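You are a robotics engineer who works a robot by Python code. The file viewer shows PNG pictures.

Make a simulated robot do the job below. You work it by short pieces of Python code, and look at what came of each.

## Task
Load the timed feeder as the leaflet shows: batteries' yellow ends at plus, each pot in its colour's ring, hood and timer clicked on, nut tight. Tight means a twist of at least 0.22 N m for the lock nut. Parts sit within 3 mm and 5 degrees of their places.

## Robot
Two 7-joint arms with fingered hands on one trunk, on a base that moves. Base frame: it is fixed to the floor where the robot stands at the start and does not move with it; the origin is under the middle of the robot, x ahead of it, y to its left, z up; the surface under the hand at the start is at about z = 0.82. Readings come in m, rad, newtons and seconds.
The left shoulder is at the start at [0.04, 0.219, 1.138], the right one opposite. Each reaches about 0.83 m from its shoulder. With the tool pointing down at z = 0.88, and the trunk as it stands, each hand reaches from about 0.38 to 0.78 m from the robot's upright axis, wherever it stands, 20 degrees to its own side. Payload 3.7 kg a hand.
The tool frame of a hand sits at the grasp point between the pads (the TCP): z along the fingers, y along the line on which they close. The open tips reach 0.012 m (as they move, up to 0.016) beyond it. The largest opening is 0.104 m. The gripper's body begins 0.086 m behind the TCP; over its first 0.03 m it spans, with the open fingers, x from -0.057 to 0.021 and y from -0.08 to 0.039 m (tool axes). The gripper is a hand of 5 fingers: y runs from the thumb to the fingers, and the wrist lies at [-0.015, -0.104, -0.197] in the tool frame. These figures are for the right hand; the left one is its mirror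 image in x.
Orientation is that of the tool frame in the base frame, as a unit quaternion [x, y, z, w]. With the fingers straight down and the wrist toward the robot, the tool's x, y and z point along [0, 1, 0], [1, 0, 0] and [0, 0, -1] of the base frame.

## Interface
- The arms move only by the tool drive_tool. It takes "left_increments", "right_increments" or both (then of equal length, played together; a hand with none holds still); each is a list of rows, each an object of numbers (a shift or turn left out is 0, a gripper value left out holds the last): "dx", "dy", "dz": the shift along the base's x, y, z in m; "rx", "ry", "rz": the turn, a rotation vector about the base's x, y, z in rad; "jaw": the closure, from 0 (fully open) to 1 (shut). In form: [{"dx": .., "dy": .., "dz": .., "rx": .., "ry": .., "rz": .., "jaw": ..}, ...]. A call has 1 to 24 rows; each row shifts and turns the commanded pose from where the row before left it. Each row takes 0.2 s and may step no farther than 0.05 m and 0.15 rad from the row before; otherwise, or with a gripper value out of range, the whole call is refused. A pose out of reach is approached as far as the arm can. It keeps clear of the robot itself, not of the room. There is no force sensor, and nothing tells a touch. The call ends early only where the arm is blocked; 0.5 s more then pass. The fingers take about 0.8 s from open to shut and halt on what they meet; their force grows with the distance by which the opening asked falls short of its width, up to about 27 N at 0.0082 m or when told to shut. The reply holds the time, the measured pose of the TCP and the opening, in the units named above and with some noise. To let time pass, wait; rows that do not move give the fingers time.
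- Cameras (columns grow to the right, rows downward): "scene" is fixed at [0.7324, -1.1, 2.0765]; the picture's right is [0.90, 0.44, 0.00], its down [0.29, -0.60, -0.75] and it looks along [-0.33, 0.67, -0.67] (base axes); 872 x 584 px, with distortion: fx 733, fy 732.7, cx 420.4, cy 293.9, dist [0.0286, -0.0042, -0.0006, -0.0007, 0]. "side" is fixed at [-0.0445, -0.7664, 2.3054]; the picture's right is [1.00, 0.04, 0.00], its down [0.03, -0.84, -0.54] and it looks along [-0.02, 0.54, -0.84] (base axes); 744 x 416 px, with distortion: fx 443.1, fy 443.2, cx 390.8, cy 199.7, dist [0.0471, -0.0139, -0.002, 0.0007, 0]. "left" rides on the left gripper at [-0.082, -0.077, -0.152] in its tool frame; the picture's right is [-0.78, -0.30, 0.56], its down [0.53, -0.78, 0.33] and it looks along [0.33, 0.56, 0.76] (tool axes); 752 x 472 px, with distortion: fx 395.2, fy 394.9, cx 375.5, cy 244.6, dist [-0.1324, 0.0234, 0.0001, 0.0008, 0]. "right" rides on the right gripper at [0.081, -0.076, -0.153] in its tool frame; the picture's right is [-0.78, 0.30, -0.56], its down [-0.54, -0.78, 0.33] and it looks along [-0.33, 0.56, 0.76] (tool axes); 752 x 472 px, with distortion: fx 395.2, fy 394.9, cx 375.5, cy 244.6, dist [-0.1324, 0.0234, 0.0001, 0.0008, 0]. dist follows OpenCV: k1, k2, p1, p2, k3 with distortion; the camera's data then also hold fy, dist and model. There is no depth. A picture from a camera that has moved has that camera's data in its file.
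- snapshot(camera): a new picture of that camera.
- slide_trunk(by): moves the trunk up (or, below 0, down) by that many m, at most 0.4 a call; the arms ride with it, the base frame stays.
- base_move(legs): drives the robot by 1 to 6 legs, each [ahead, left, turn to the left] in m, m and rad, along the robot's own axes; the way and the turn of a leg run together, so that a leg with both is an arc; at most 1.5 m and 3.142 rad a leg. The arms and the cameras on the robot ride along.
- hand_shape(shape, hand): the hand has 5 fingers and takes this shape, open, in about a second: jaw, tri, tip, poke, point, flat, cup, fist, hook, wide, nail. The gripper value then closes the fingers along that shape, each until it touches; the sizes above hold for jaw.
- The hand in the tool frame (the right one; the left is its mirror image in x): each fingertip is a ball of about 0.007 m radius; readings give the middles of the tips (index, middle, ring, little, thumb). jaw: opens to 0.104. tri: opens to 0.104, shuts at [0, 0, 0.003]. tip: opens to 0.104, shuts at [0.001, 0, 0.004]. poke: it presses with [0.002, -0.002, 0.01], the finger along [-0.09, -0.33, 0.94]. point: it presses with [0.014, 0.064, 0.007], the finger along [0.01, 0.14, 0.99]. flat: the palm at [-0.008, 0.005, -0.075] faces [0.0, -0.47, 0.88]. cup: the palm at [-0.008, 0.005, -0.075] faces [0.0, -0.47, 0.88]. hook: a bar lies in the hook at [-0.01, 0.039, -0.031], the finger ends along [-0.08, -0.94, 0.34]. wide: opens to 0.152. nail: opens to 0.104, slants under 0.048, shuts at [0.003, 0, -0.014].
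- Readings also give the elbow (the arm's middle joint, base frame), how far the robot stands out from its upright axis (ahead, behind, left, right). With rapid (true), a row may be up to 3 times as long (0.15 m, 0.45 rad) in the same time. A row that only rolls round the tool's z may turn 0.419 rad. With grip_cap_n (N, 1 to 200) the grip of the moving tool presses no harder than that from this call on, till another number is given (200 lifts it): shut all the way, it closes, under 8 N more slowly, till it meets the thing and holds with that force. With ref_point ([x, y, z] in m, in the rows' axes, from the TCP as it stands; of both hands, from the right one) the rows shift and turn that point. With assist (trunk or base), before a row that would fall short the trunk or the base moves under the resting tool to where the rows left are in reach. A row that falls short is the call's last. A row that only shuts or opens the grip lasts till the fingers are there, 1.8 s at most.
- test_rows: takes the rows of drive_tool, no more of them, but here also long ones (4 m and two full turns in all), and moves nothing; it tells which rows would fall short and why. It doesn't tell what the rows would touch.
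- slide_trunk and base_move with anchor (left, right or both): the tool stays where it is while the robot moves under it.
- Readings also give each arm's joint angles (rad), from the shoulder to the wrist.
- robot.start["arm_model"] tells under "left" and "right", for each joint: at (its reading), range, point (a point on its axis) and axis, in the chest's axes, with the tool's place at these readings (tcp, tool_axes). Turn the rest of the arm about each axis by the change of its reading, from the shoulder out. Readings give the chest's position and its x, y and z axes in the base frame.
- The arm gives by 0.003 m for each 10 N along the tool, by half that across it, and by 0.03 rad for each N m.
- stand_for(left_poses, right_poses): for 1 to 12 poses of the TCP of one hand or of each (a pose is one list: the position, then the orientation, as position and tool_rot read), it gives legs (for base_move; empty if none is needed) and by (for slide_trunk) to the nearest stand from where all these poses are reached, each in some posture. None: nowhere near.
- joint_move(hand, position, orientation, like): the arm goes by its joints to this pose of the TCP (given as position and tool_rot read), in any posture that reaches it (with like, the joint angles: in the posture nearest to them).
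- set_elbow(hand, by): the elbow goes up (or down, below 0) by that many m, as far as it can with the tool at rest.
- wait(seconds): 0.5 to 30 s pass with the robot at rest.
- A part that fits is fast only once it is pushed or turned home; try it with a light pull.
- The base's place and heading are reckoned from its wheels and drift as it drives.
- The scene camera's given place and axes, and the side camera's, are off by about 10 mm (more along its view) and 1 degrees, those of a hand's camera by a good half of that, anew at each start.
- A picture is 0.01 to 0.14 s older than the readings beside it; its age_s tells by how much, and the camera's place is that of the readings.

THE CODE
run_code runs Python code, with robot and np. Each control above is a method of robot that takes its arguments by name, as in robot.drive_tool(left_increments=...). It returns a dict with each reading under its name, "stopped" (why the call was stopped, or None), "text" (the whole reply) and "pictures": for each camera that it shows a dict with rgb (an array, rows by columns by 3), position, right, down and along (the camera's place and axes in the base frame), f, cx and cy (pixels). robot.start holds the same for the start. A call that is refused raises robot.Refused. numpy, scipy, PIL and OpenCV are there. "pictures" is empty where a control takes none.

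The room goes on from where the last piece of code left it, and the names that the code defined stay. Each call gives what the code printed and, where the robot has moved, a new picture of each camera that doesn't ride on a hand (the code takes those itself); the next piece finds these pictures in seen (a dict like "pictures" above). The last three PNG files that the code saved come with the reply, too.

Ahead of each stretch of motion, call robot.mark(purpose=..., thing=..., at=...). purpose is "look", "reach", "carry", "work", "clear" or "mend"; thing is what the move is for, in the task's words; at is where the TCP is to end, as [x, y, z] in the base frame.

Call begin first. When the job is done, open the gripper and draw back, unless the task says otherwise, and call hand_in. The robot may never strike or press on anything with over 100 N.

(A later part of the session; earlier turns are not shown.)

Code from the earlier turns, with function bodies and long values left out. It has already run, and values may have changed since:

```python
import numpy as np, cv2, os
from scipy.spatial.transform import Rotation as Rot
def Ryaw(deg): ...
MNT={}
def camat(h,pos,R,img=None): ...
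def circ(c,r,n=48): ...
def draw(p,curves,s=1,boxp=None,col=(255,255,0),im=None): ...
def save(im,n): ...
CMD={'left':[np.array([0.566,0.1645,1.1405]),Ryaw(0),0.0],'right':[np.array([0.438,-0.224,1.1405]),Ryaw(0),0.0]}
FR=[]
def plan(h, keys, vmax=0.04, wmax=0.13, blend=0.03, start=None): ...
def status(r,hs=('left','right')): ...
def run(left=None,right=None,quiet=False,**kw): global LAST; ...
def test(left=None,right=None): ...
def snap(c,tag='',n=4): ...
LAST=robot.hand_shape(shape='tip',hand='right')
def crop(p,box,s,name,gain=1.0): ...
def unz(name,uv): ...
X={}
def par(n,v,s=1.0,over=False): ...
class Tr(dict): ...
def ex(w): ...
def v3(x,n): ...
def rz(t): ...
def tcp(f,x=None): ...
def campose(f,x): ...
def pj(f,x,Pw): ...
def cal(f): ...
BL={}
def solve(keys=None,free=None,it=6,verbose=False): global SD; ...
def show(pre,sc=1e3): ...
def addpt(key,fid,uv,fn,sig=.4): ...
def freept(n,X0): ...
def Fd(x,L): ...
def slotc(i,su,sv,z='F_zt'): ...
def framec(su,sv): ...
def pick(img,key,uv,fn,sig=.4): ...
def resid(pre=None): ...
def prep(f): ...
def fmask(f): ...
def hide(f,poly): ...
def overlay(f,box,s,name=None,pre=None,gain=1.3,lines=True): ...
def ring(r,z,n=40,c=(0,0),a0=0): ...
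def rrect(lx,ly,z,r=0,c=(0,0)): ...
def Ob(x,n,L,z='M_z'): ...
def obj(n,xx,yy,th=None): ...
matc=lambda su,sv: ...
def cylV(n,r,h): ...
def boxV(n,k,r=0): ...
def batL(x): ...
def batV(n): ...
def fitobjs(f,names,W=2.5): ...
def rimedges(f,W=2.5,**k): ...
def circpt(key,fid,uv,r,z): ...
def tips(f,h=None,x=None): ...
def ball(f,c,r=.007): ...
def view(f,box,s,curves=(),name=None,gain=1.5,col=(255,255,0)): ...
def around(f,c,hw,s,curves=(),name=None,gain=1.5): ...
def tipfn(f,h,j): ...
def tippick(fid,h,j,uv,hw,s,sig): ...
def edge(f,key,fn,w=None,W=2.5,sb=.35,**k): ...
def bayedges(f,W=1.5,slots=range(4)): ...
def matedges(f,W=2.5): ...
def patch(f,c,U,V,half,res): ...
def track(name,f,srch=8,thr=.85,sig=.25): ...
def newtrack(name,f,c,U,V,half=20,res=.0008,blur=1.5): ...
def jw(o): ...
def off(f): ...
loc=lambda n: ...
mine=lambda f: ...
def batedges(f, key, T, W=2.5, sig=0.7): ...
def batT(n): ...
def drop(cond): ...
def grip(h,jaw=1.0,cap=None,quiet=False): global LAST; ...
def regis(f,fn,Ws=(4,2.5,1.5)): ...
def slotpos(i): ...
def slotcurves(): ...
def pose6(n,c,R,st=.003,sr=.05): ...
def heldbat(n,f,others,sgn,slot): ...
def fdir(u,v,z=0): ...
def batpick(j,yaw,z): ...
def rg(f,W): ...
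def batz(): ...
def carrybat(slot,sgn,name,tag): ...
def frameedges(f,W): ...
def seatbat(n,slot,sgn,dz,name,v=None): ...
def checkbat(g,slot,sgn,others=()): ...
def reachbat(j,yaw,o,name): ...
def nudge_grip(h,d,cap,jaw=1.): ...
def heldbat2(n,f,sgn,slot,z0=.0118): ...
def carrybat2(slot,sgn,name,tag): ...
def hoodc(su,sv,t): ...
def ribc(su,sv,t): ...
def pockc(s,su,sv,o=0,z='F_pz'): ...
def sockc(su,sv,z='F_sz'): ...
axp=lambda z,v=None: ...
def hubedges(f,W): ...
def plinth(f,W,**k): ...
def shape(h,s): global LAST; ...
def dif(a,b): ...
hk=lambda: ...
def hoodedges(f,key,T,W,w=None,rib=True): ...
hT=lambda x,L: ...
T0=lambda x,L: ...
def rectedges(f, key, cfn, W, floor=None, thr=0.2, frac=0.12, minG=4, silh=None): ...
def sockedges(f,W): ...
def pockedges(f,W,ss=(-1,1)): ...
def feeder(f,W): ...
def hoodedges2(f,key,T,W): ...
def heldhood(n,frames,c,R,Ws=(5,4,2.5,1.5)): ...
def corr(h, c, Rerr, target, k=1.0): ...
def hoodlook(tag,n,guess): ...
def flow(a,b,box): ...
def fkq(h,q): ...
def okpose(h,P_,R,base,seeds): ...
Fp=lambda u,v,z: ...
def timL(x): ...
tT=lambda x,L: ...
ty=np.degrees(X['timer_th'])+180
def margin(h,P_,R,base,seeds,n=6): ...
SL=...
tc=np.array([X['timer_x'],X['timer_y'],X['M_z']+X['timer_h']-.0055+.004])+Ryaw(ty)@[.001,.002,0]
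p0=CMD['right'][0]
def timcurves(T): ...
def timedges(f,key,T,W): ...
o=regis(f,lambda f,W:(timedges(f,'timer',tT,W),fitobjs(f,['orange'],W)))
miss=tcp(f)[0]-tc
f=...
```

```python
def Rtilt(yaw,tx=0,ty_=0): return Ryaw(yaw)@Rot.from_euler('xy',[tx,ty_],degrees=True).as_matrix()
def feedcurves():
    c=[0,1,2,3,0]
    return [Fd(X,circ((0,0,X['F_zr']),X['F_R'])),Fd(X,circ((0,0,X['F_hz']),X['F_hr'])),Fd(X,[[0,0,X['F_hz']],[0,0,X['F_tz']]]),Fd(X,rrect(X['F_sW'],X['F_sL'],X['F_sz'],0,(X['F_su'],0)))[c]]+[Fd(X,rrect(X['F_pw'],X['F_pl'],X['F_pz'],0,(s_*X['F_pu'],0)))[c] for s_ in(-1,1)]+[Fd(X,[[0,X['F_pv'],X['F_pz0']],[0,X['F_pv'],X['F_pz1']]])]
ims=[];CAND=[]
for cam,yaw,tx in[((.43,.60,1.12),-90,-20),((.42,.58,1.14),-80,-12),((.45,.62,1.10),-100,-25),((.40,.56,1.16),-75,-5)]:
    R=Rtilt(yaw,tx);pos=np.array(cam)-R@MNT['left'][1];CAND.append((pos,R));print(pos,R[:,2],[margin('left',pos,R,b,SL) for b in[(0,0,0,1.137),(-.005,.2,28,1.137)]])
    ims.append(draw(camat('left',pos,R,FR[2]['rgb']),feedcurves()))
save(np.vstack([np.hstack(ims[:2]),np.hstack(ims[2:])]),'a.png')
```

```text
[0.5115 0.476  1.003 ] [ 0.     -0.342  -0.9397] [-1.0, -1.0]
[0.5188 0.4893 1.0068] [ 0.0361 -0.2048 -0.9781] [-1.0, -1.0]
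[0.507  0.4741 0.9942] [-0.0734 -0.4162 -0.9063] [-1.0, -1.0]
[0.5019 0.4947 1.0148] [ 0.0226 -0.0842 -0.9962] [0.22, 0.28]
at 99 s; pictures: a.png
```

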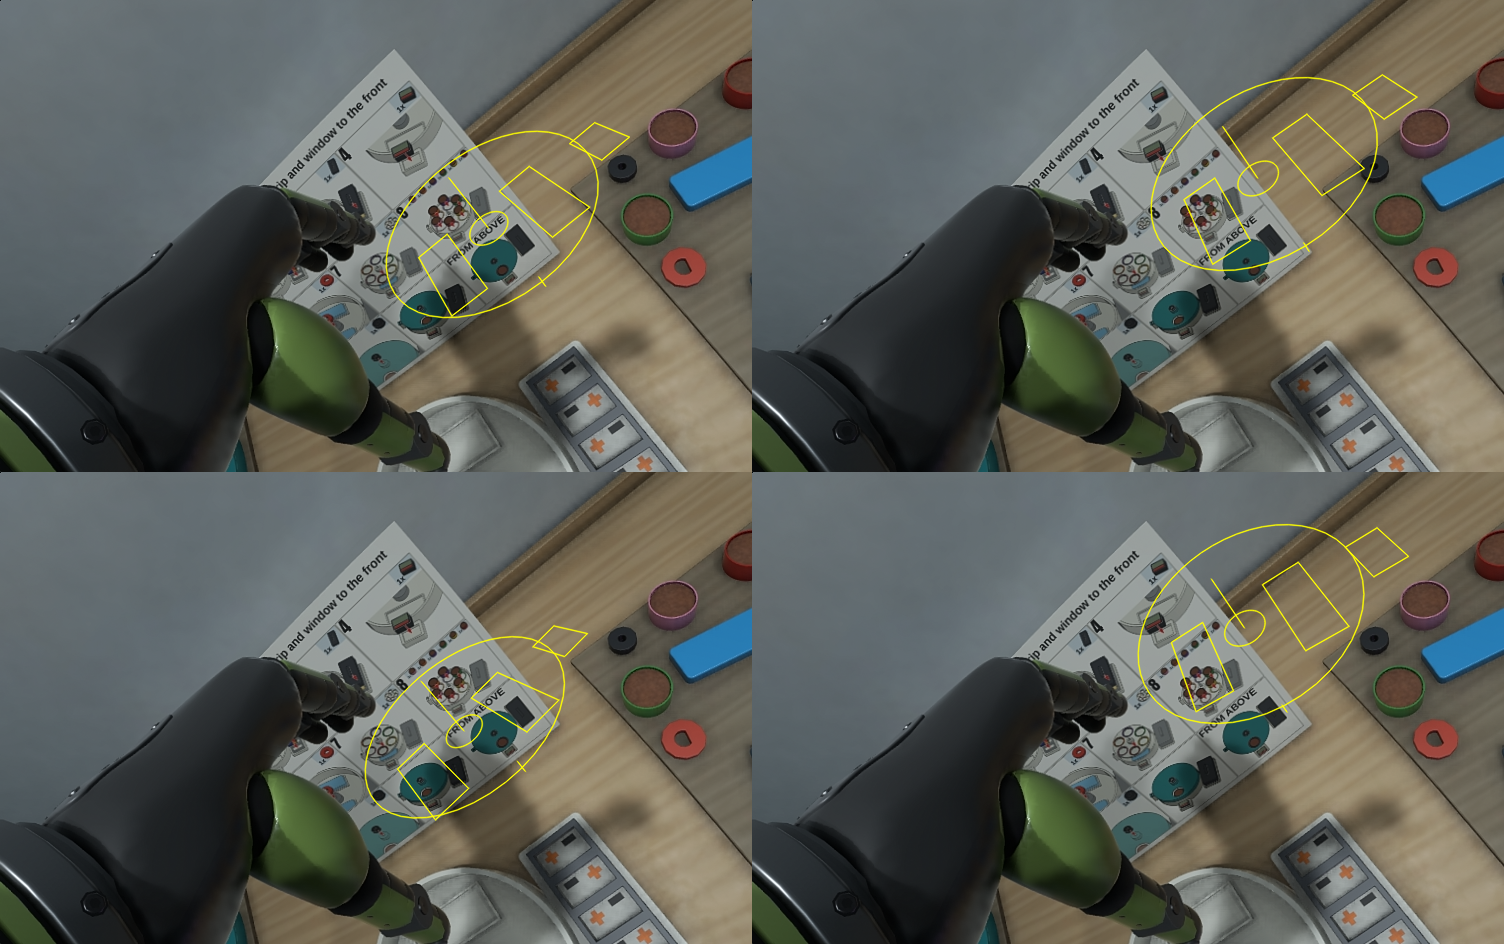

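```python
FY=np.degrees(X['F_th']);R=Ryaw(FY+90);sockp=Fd(X,[X['F_su'],0,X['F_szf']])[0]
tp=sockp+[0,0,.0145]-R@[-.0012,-.0005,.0213]-np.array([0,0,.001])
p0=CMD['right'][0]
R_=plan('right',[(p0+[0,0,.06],ty-8,None,.025),((.37,.06,.925),FY+115,None),(tp+[0,0,.035],R,None),(tp,None,None,.015)])
t=test(right=R_+plan('right',[(tp-[0,0,.022],None,None)],start=R_[-1]))
if 'every row' in t['text']:
    robot.mark(purpose='carry',thing='timer',at=[float(v) for v in tp-[0,0,.0145]])
    run(right=R_);print(LAST['right_fingertips'])
    f=snap('right','timer over')
    pt,Rt=tcp(f);RT=rz(X['F_th']-np.pi/2);T0=lambda x,L:np.atleast_2d(L)@RT.T+pt+Rt@[-.0012,-.0005,.0213]
    view(f,(0,0,752,472),2,timcurves(T0)+feedcurves(),'a.png',1.5)
```

```text
26 rows: every row is in reach
right fingertips at the last pose, as now bent (base frame): [[0.312, 0.284, 0.844], [0.328, 0.286, 0.844], [0.35, 0.254, 0.905], [0.361, 0.254, 0.912], [0.329, 0.227, 0.845]]
t 104.7 rows 23
right pos [0.3252 0.2578 0.8714] err mm [0.9 0.4 1.9] rot err deg [-0.01  0.11 -0.1 ] open 0.0407 q [1.618, -0.229, -1.852, 1.395, 1.808, -0.653, -0.22]
[[0.0093, 0.029, 0.004], [-0.0088, 0.0286, 0.0037], [-0.0249, -0.0043, -0.0663], [-0.0372, -0.0047, -0.0713], [0.0003, -0.0299, 0.0036]]
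at 105 s; pictures: scene, side, a.png
```

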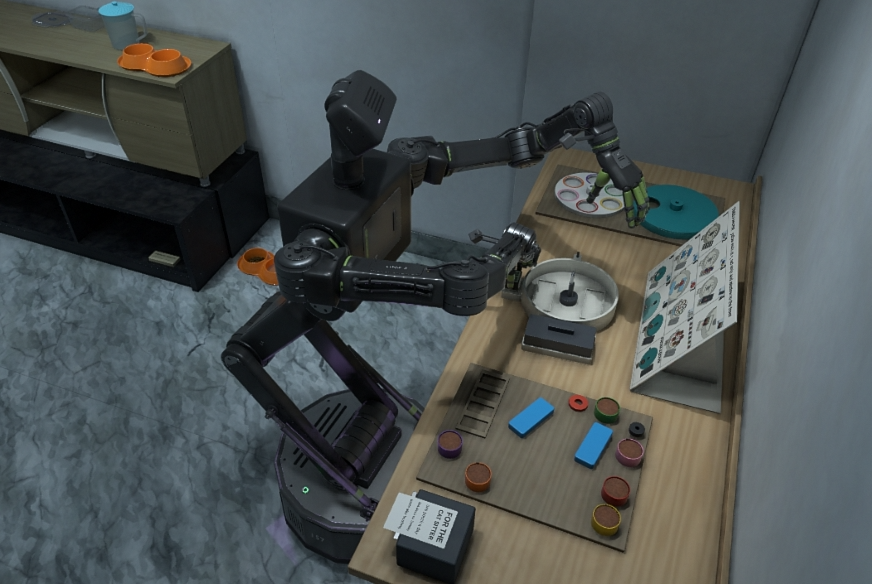

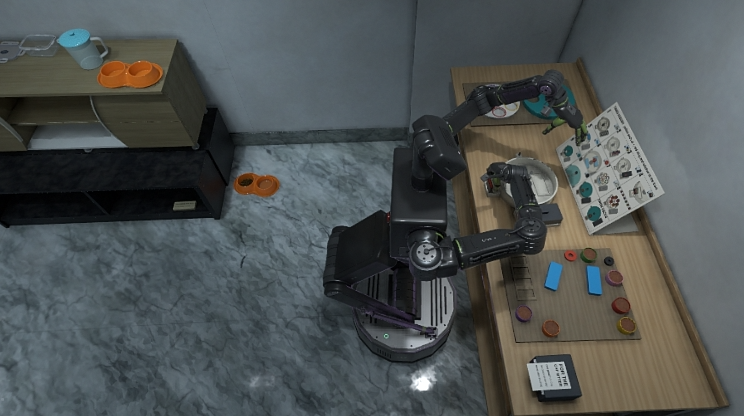

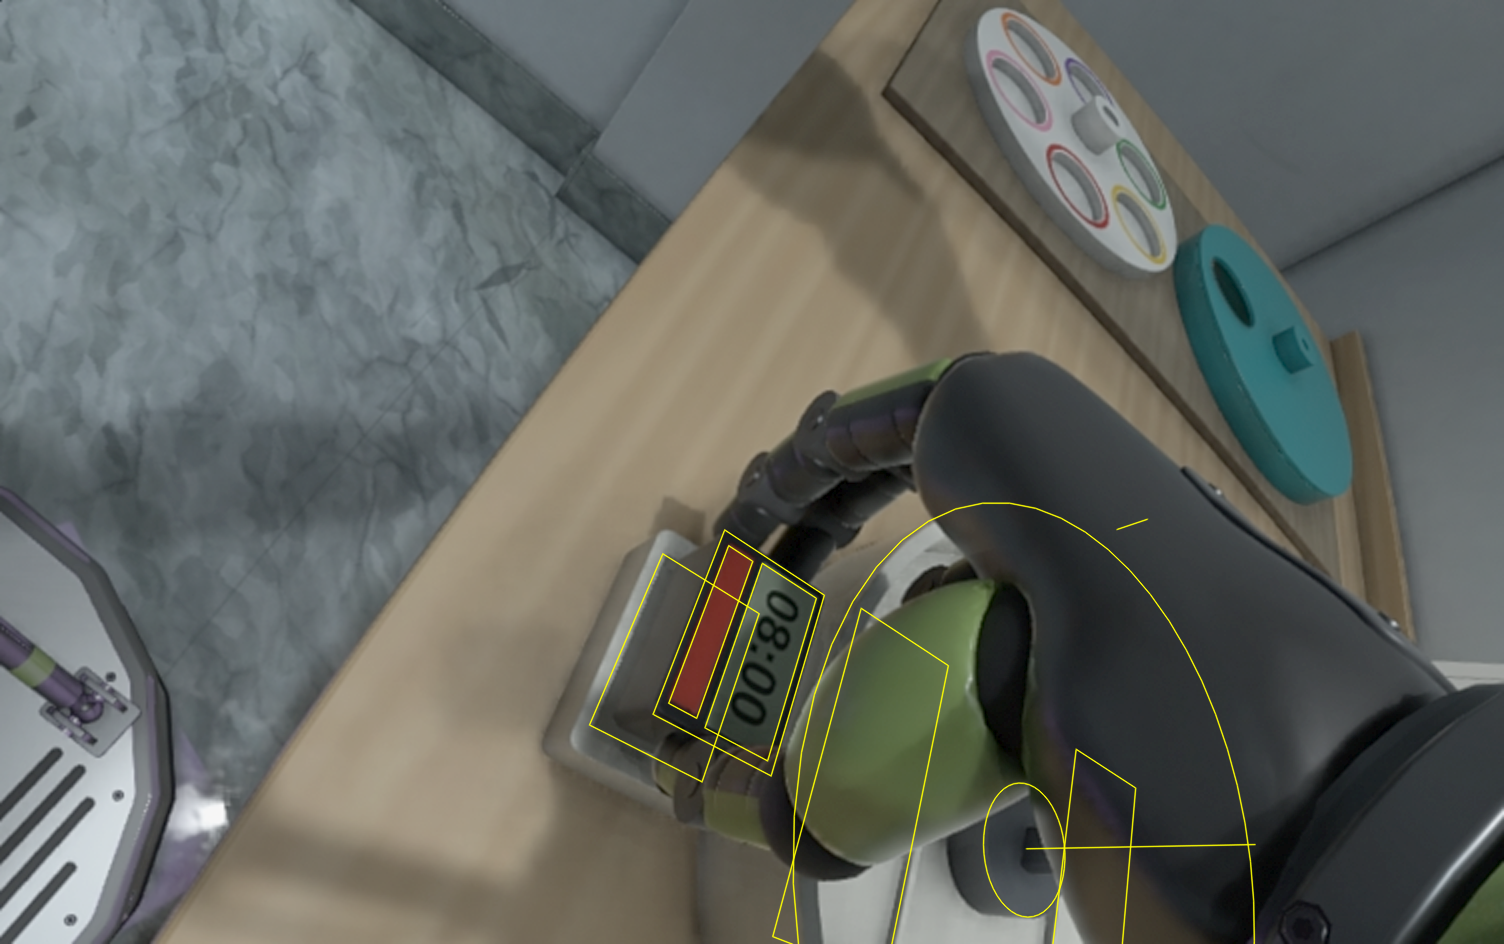

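```python
par('F_ou0',-.166,.003);par('F_ow',.063,.004);par('F_or',.004,.001)
def sockouter(f,W,keep=None):
    def fn(x):
        r=rrect(.06,x['F_ow'],x['F_sz'],x['F_or'],(x['F_ou0']+.03,0))
        return Fd(x,np.vstack([[[-.118,x['F_ow']/2,x['F_sz']]],r[5:15],[[-.118,-x['F_ow']/2,x['F_sz']]]]))
    edge(f,'socko',fn,(0,0,1),W,step=2.5,minG=5,sb=.25)
for W in(5,3,1.5):
    for i in(29,44,47,49):sockouter(FR[i],W)
    solve([k for k in BL if k[1]=='socko'],lambda n:n.startswith('F_o'),3)
solve(it=2);show('F_o');show('F_s')
f2=snap('right','timer over b',8);f['rgb']=f2['rgb']
overlay(FR[44],(170,15,290,135),6,'a.png',pre='sock');view(f,(260,245,440,440),6,[],'b.png',1.9);view(f,(330,400,560,472),5,[],'c.png',1.5);
```

```text
F_ou0=-163.81±0.22  F_ow=66.04±0.28  F_or=4.08±0.28
F_sw=27.18±0.06  F_sl=52.38±0.07  F_su=-142.05±0.19  F_sL=51.10±0.26  F_sW=34.64±0.20  F_sz=842.21±0.80  F_szf=834.76±0.82
at 105 s; pictures: a.png, b.png, c.png
```

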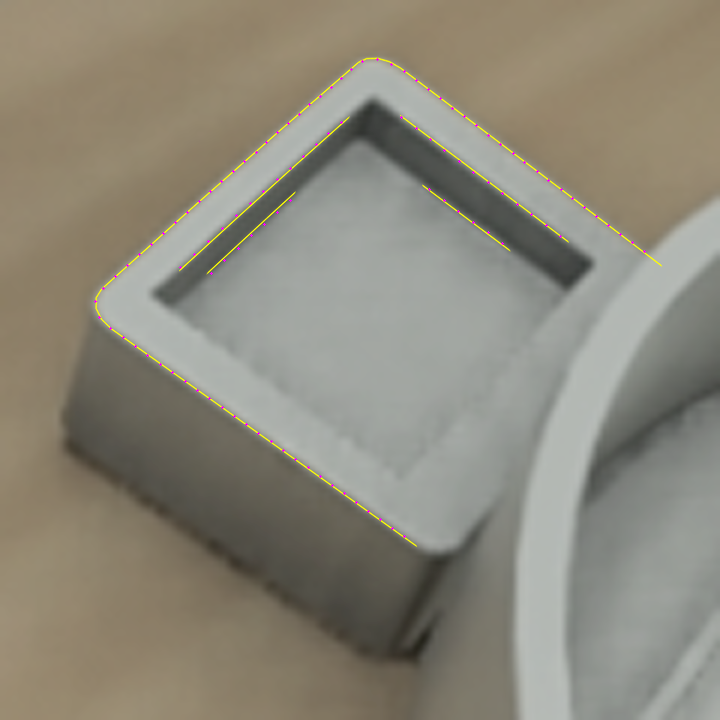

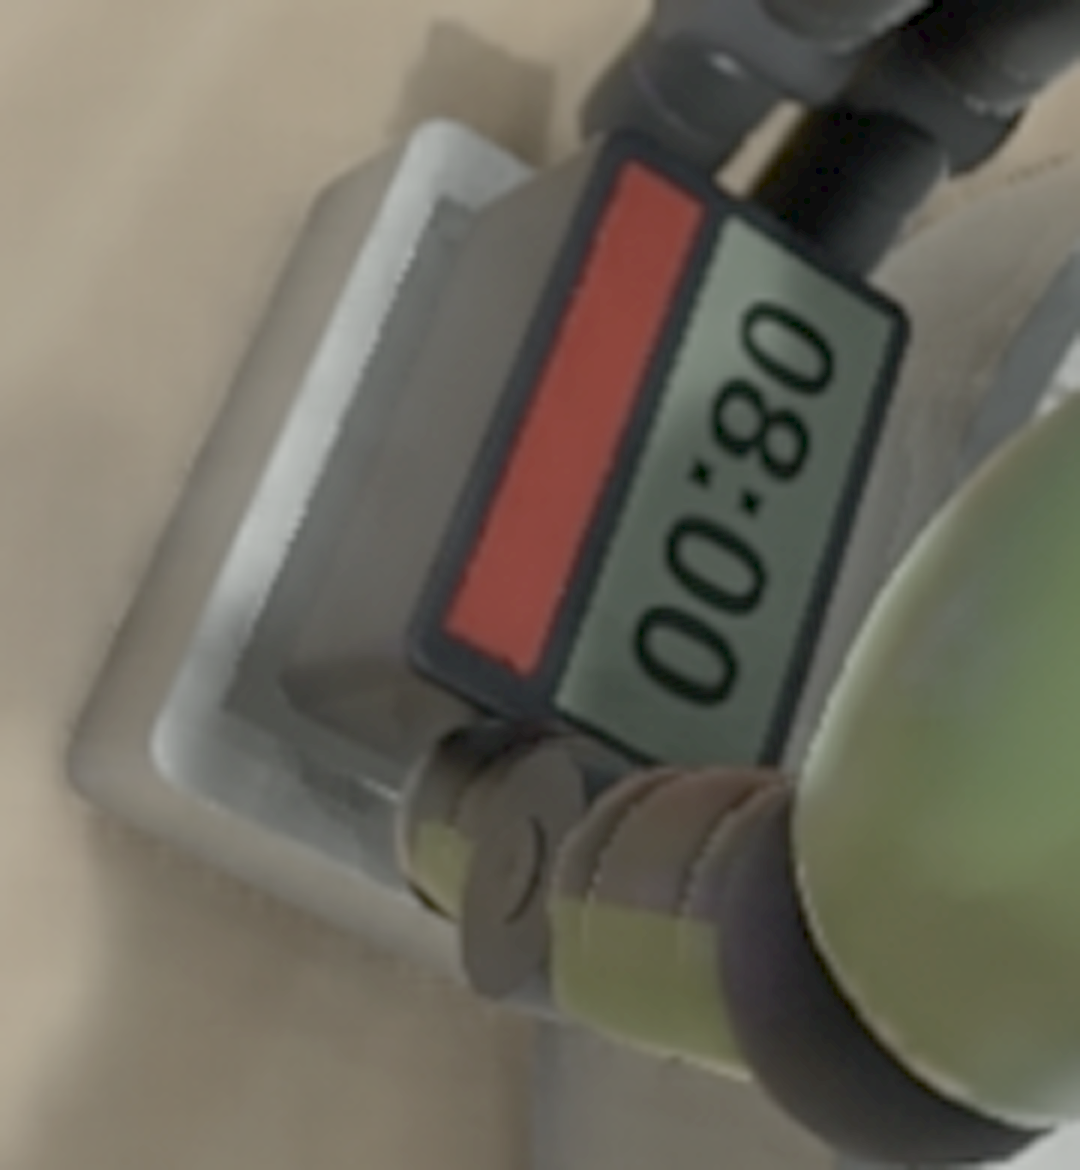

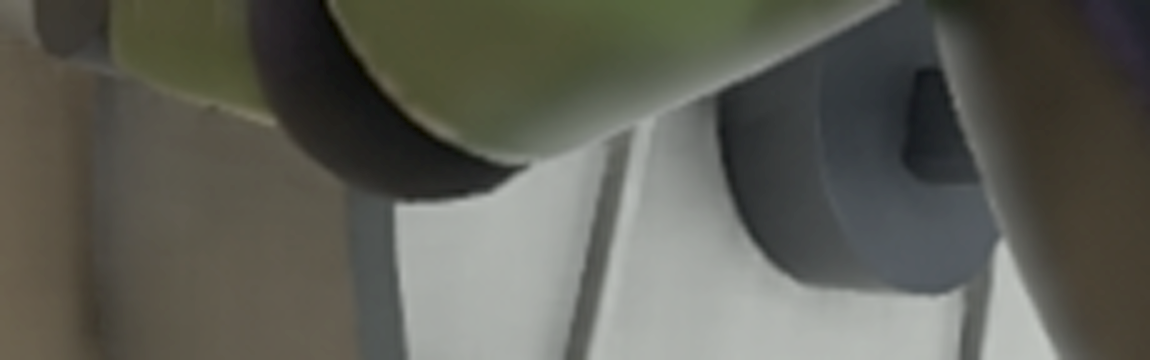

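```python
def sockreg(f,picks=None):
    m=np.zeros((472,752),np.uint8);cv2.fillPoly(m,[np.array([(255,250),(345,250),(343,272),(332,285),(308,355),(318,372),(316,400),(255,400)],np.int32),np.array([(395,444),(437,438),(510,404),(526,440),(532,468),(395,468)],np.int32)],1);f['mask']=m
    def fn(f,W):
        sockouter(f,W);hubedges(f,W);rimedges(f,W);pockedges(f,W,(-1,))
        edge(f,'sockin',lambda x:np.vstack([sockc(-1,1)(x)*.92+sockc(-1,-1)(x)*.08,sockc(-1,1)(x)*.08+sockc(-1,-1)(x)*.92]),(-1,-1,-1),W,sb=.25,step=2.5)
    return regis(f,fn)
def timerfit(n,f,z0=.0213):
    pt,Rt=tcp(f);g=f;old=f['mask'];f.pop('mask');fmask(f);hide(f,[(325,364),(325,440),(400,450),(400,372),(360,372)])
    Rb=np.c_[-Rt[:,1],-Rt[:,0],-Rt[:,2]]
    T=pose6(n,pt+Rt@[-.0012,-.0005,z0],Rb,.004,.03)
    BL[('pr',n,f['id'])]=(lambda x:(Rt.T@(v3(x,n+'_p')-pt))[2:]-z0,.0008)
    for W in(4,2.5,1.5):
        timedges(f,n,T,W);solve([k for k in BL if k[1].startswith(n)],lambda k:k.startswith(n),4)
    f['mask']=old;c=v3(X,n+'_p');Rf=rz(X['F_th']);Rerr=ex(v3(X,n+'_r'))@Rb@rz(X['F_th']-np.pi/2).T
    print('in tool',Rt.T@(c-pt)*1e3,'bottom-socket',Rf.T@(c-Fd(X,[X['F_su'],0,X['F_szf']])[0])*1e3,'rot',Rf.T@np.degrees(Rot.from_matrix(Rerr).as_rotvec()));show(n+'_r')
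    return T,c,Rerr
pick('b.png','sk1',(441,196),sockc(-1,1),.5);pick('b.png','sk2',(222,707),sockc(-1,-1),.5)
sockreg(f);T,c,Rerr=timerfit('Ht',f)
overlay(f,(260,245,540,472),5,'a.png',gain=1.8);
```

```text
63 timer over tcp [0.3248 0.2573 0.8704] yaw 99.73 tcp-cmd [ 0.6 -0.2  0.9] [-0.06  0.16 -0.01] read-cmd [0.9 0.4 1.9]
in tool [-1.2148 -0.0815 21.1465] bottom-socket [ 0.5126  0.1617 14.4584] rot [-0.1928 -0.4173 -0.5556]
Ht_r0=-0.06±0.68  Ht_r1=-0.60±0.41  Ht_r2=-0.56±0.32
at 105 s; pictures: a.png
```

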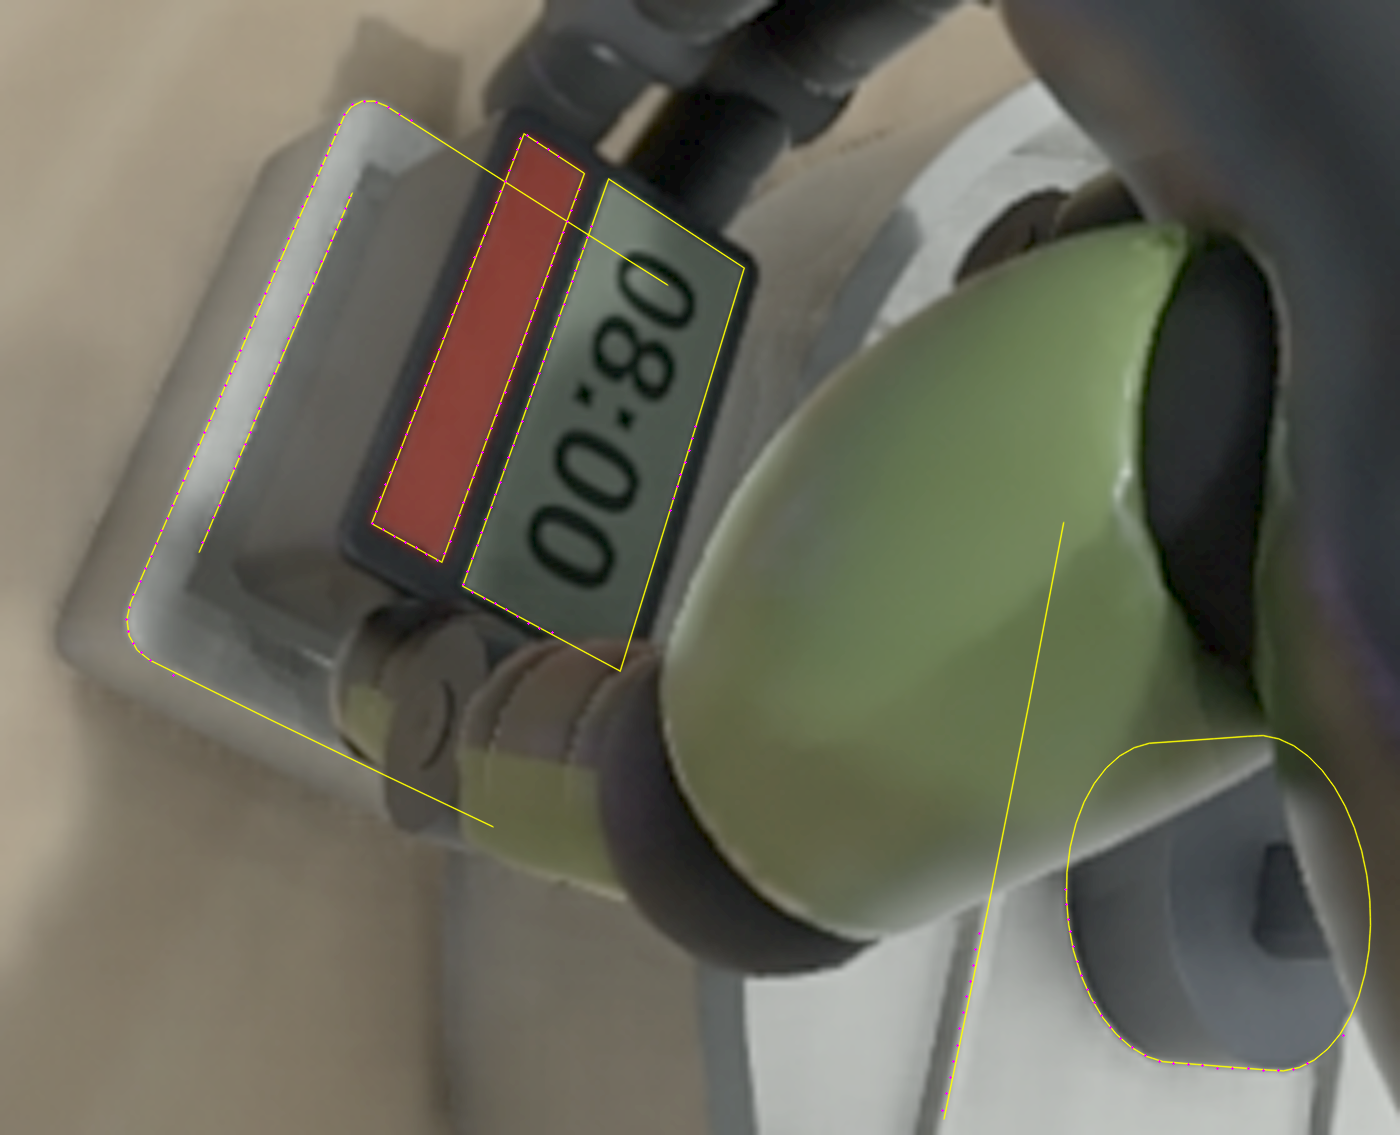

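```python
p1,R1=corr('right',c,ex(Rot.from_matrix(Rerr).as_rotvec()*[.4,.4,.8]),sockp+[0,0,.0115])
run(right=plan('right',[(p1,R1,None,.003),(p1-[0,0,.0085],None,None,.004)]));print(LAST['right_fingertips'])
f=snap('right','timer in',6);sockreg(f);T,c,Rerr=timerfit('Hu',f)
overlay(f,(260,235,480,440),5,'a.png',gain=1.8);
```

```text
t 106.0 rows 5
right pos [0.3236 0.2554 0.8605] err mm [-0.3 -1.8  2.5] rot err deg [ 0.15  0.19 -0.09] open 0.0407 q [1.494, -0.202, -1.745, 1.391, 1.653, -0.757, -0.204]
[[0.0093, 0.029, 0.004], [-0.0079, 0.0298, 0.004], [-0.0249, -0.0043, -0.0663], [-0.0372, -0.0047, -0.0713], [-0.0006, -0.0294, 0.0027]]
65 timer in tcp [0.324  0.2568 0.8612] yaw 100.00 tcp-cmd [ 0.2 -0.4  3.3] [ 0.13  0.22 -0.19] read-cmd [-0.3 -1.8  2.5]
in tool [-1.2322  0.0888 20.8264] bottom-socket [-0.4071  0.0874  5.6312] rot [0.1137 0.0643 0.2873]
Hu_r0=-0.08±0.71  Hu_r1=-0.31±0.49  Hu_r2=0.02±0.34
at 106 s; pictures: scene, side, a.png
```

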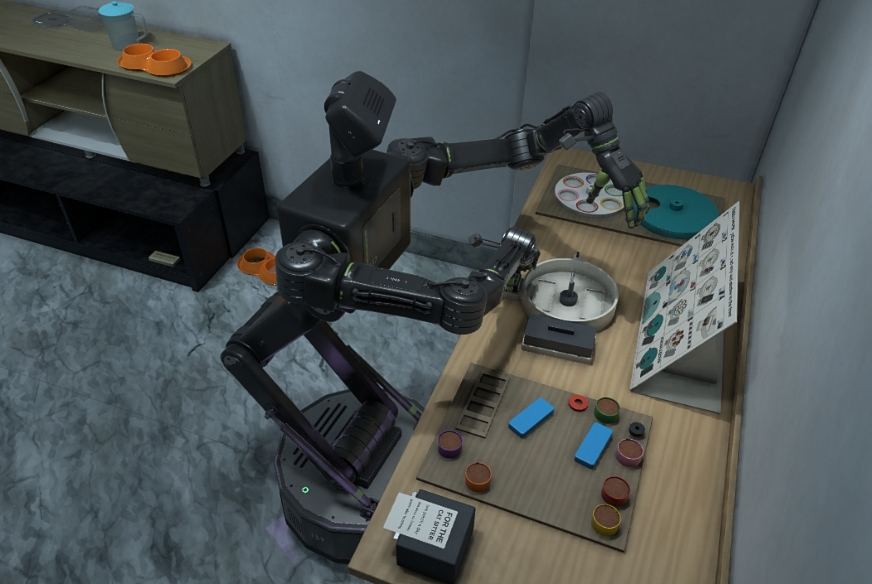

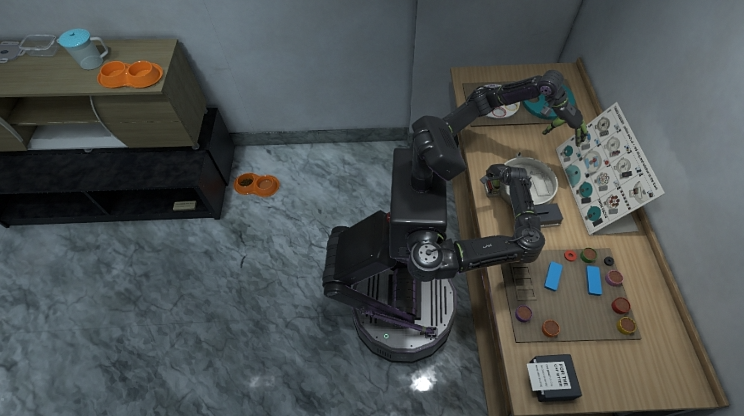

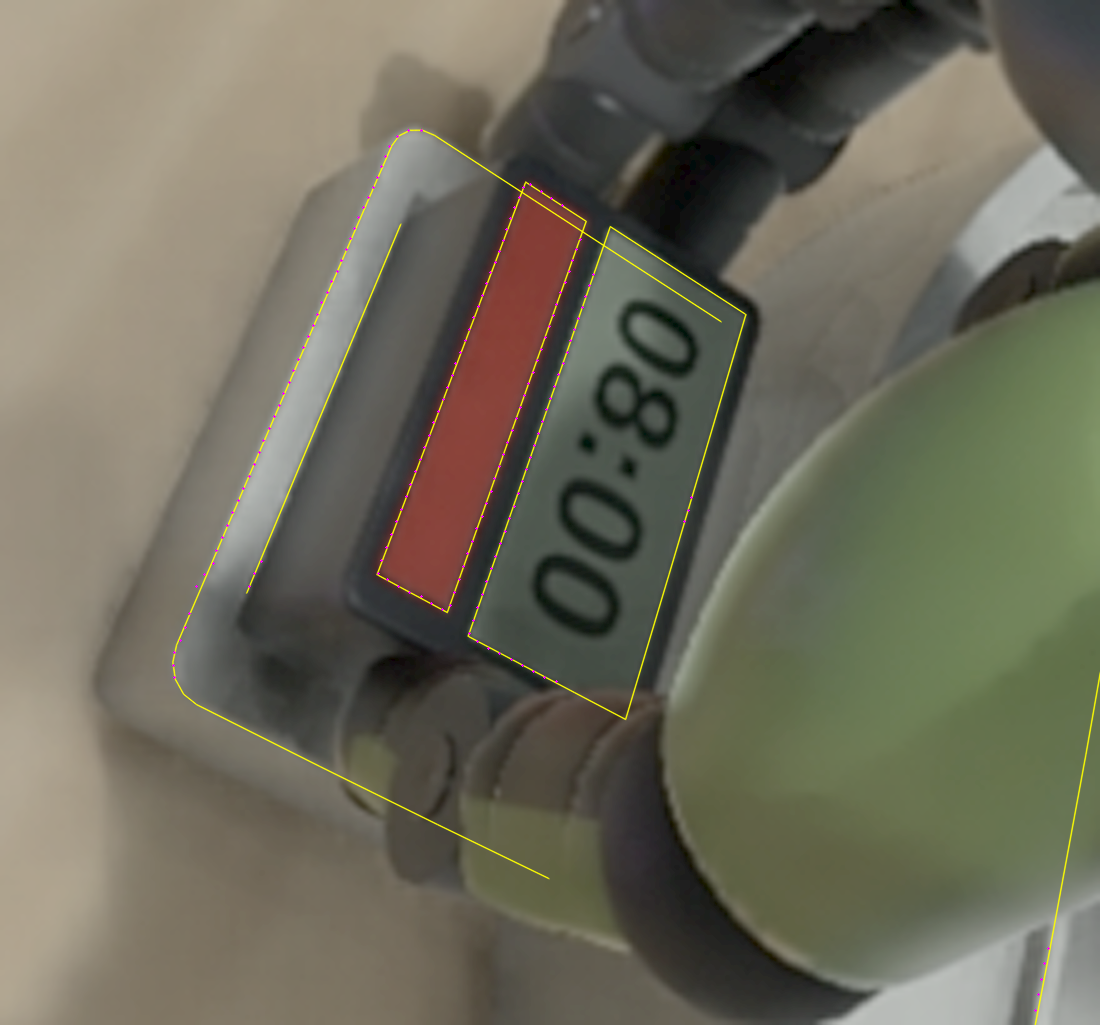

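```python
p0=CMD['right'][0].copy();PT=p0+fdir(.7,0,-3)
robot.mark(purpose='work',thing='timer',at=[.325,.257,.856])
run(right=plan('right',[(p0+fdir(.7,0,0),None,None,.002),(PT-[0,0,.001],None,None,.003)]));print(LAST['right_fingertips'])
f=snap('right','timer in2',6);sockreg(f);T,c,Rerr=timerfit('Hv',f,.021)
overlay(f,(260,235,480,440),5,'a.png',gain=1.8);
```

```text
t 107.1 rows 4
right pos [0.3246 0.2567 0.8595] err mm [ 0.  -0.6  5.5] rot err deg [ 0.26  0.2  -0.09] open 0.0405 q [1.386, -0.194, -1.644, 1.381, 1.531, -0.857, -0.209]
[[0.0093, 0.029, 0.004], [-0.0079, 0.0298, 0.004], [-0.0249, -0.0043, -0.0663], [-0.0372, -0.0047, -0.0713], [0.0019, -0.0299, 0.0023]]
66 timer in2 tcp [0.3244 0.257  0.8596] yaw 99.99 tcp-cmd [-0.1 -0.3  5.7] [ 0.28  0.25 -0.19] read-cmd [ 0.  -0.6  5.5]
in tool [-0.8715 -0.277  20.5555] bottom-socket [-0.3234 -0.0507  4.3192] rot [0.1547 0.6598 0.2471]
Hv_r0=-0.29±0.72  Hv_r1=0.25±0.46  Hv_r2=-0.01±0.35
at 107 s; pictures: scene, side, a.png
```

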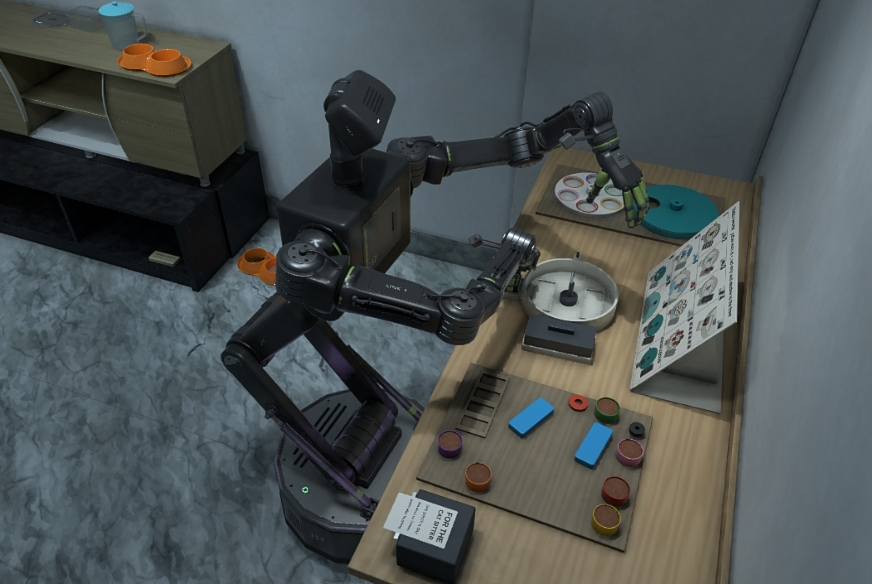

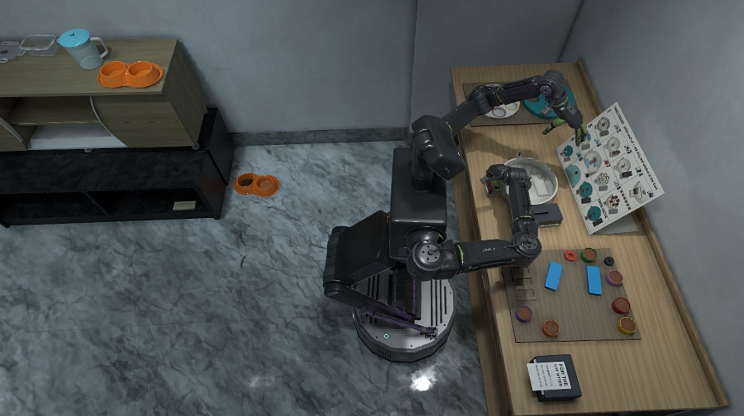

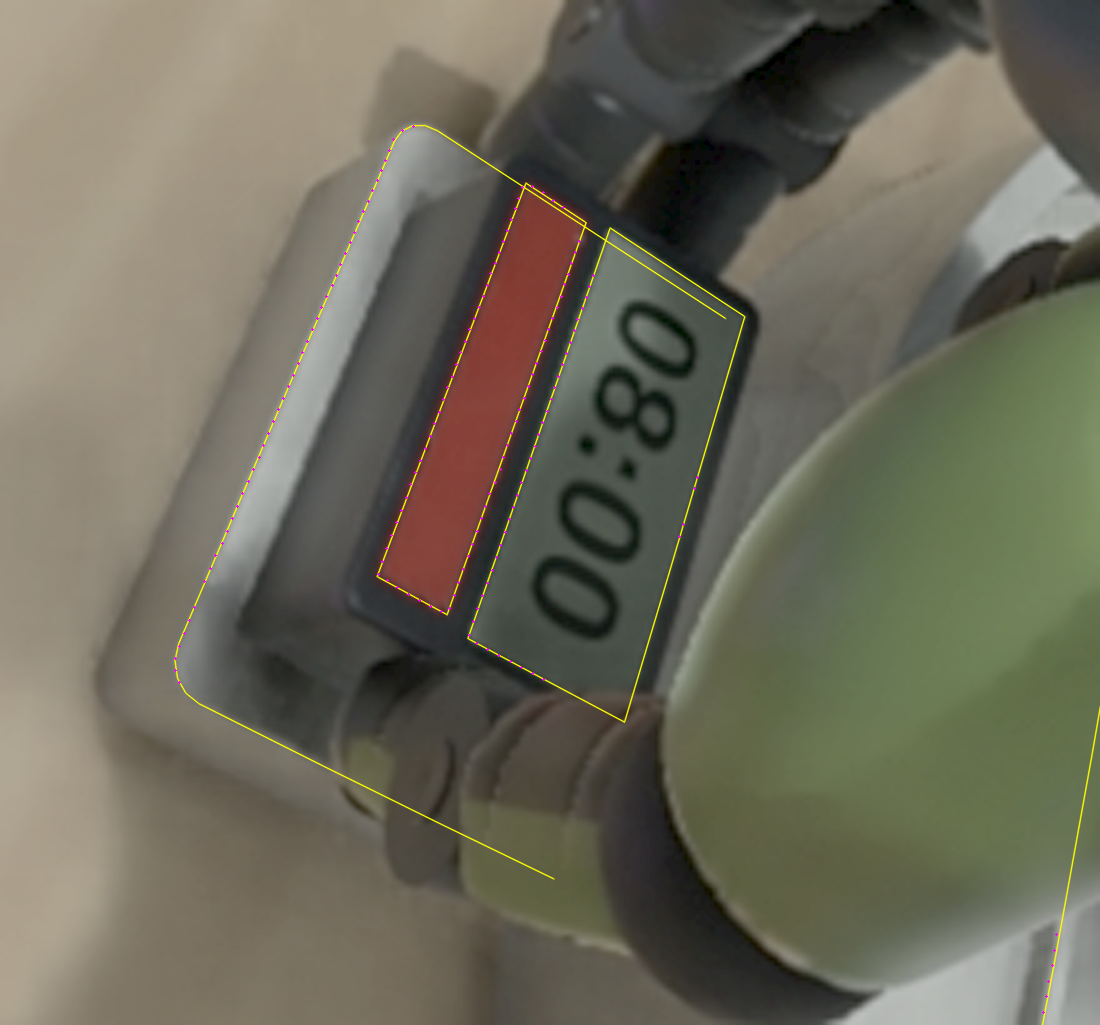

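```python
print(LAST['text'])
l=snap('left','timer in2',6);s=snap('side','timer in2',10);s2=snap('scene','timer in2',10)
a=view(l,(560,280,752,472),4,[],None,2);b=around(s,sockp,24,16,[],None,2);save(np.hstack([a,b]),'a.png')
around(s2,sockp,40,10,feedcurves(),'b.png',2.2)
view(f,(400,240,520,360),8,[ball(f,tips(f)[j]) for j in(2,3)],'c.png',2.2);
```

```text
t: 107.1
left_position: [0.5206, 0.2918, 1.1132]
left_tool_rot: [0.83, 0.558, 0.0, 0.001]
left_opening: 0.1034
left_shape: jaw
left_fingertips: [[-0.0053, 0.0581, 0.0032], [0.0114, 0.0587, 0.0041], [0.0283, 0.0593, 0.0006], [0.0433, 0.0568, -0.0186], [-0.0006, -0.059, 0.0019]]
left_joint angles: [1.353, 0.894, -0.641, 1.662, 1.302, -1.702, 0.199]
left_elbow: [0.2463, 0.4584, 1.1106]
right_position: [0.3246, 0.2567, 0.8595]
right_tool_rot: [-0.088, 0.996, 0.003, -0.003]
right_opening: 0.0405
right_shape: tri
right_fingertips: [[0.0093, 0.029, 0.004], [-0.0079, 0.0298, 0.004], [-0.0249, -0.0043, -0.0663], [-0.0372, -0.0047, -0.0713], [0.0019, -0.0299, 0.0023]]
right_joint angles: [1.386, -0.194, -1.644, 1.381, 1.531, -0.857, -0.209]
right_elbow: [0.3429, -0.1379, 1.0809]
right joints allow a turn about the tool's z of: [1.396, -0.698]
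trunk travel left (down, up): [-0.375, 0.096]
robot x, y, heading: [-0.0005, 0.0018, -0.001]
stands out: [0.599, 0.359, 0.539, 0.281]
chest position: [0.0018, 0.0019, 1.1387]
chest axes: [[1.0, 0.0, -0.0014], [0.0, 1.0, -0.0016], [0.0014, 0.0016, 1.0]]
at 107 s; pictures: a.png, b.png, c.png
```

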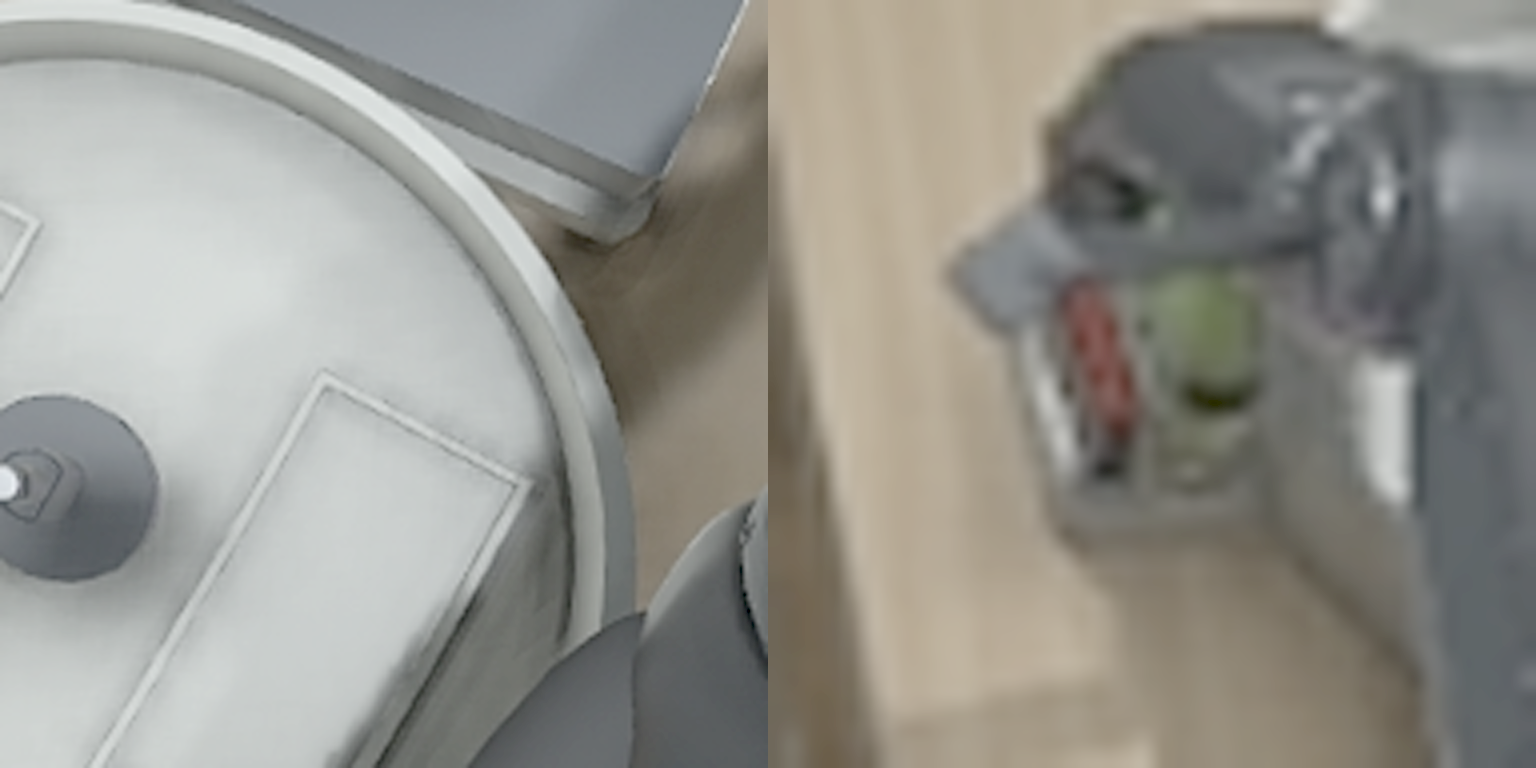

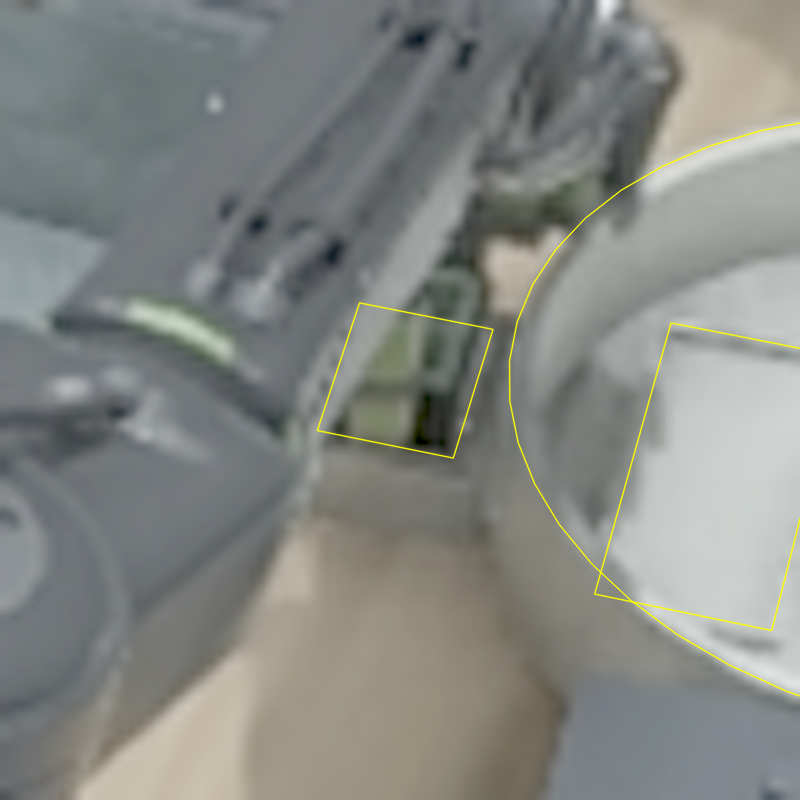

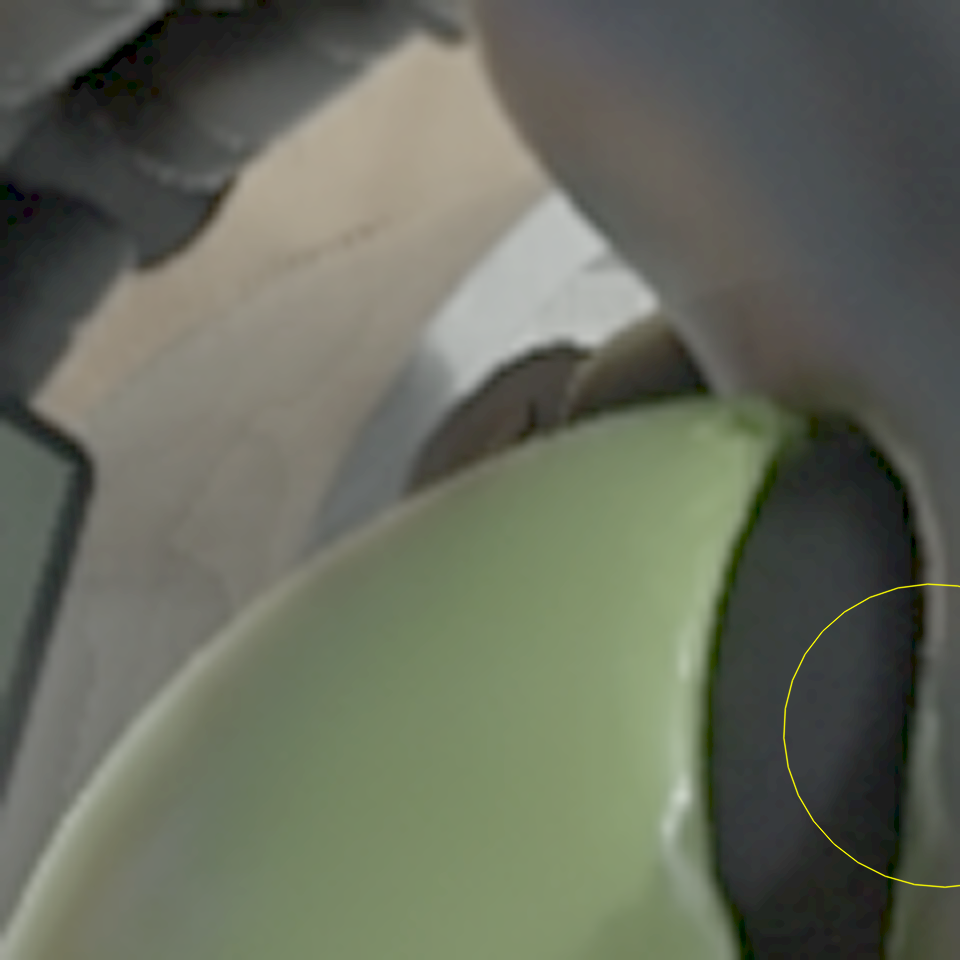

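```python
p0=CMD['right'][0].copy()
run(right=plan('right',[(p0-[0,0,.005],None,None,.003)]));print(LAST['right_fingertips'])
f=snap('right','timer press',6);sockreg(f);T,c,Rerr=timerfit('Hw',f,.021)
overlay(f,(260,235,480,440),5,'a.png',gain=1.8);
```

```text
t 108.0 rows 4
right pos [0.3234 0.2574 0.8563] err mm [-1.2  0.1  7.3] rot err deg [ 0.38  0.21 -0.09] open 0.0405 q [1.335, -0.188, -1.599, 1.381, 1.477, -0.899, -0.218]
[[0.0093, 0.029, 0.004], [-0.0079, 0.0298, 0.004], [-0.0249, -0.0043, -0.0663], [-0.0372, -0.0047, -0.0713], [0.0019, -0.0299, 0.0023]]
70 timer press tcp [0.3245 0.2571 0.8562] yaw 100.01 tcp-cmd [-0.1 -0.2  7.3] [ 0.35  0.21 -0.18] read-cmd [-1.2  0.1  7.3]
in tool [-0.9129 -0.2308 20.4399] bottom-socket [-0.2387  0.0561  1.0316] rot [0.268  0.6512 0.2614]
Hw_r0=-0.25±0.71  Hw_r1=0.30±0.49  Hw_r2=-0.01±0.35
at 108 s; pictures: scene, side, a.png
```

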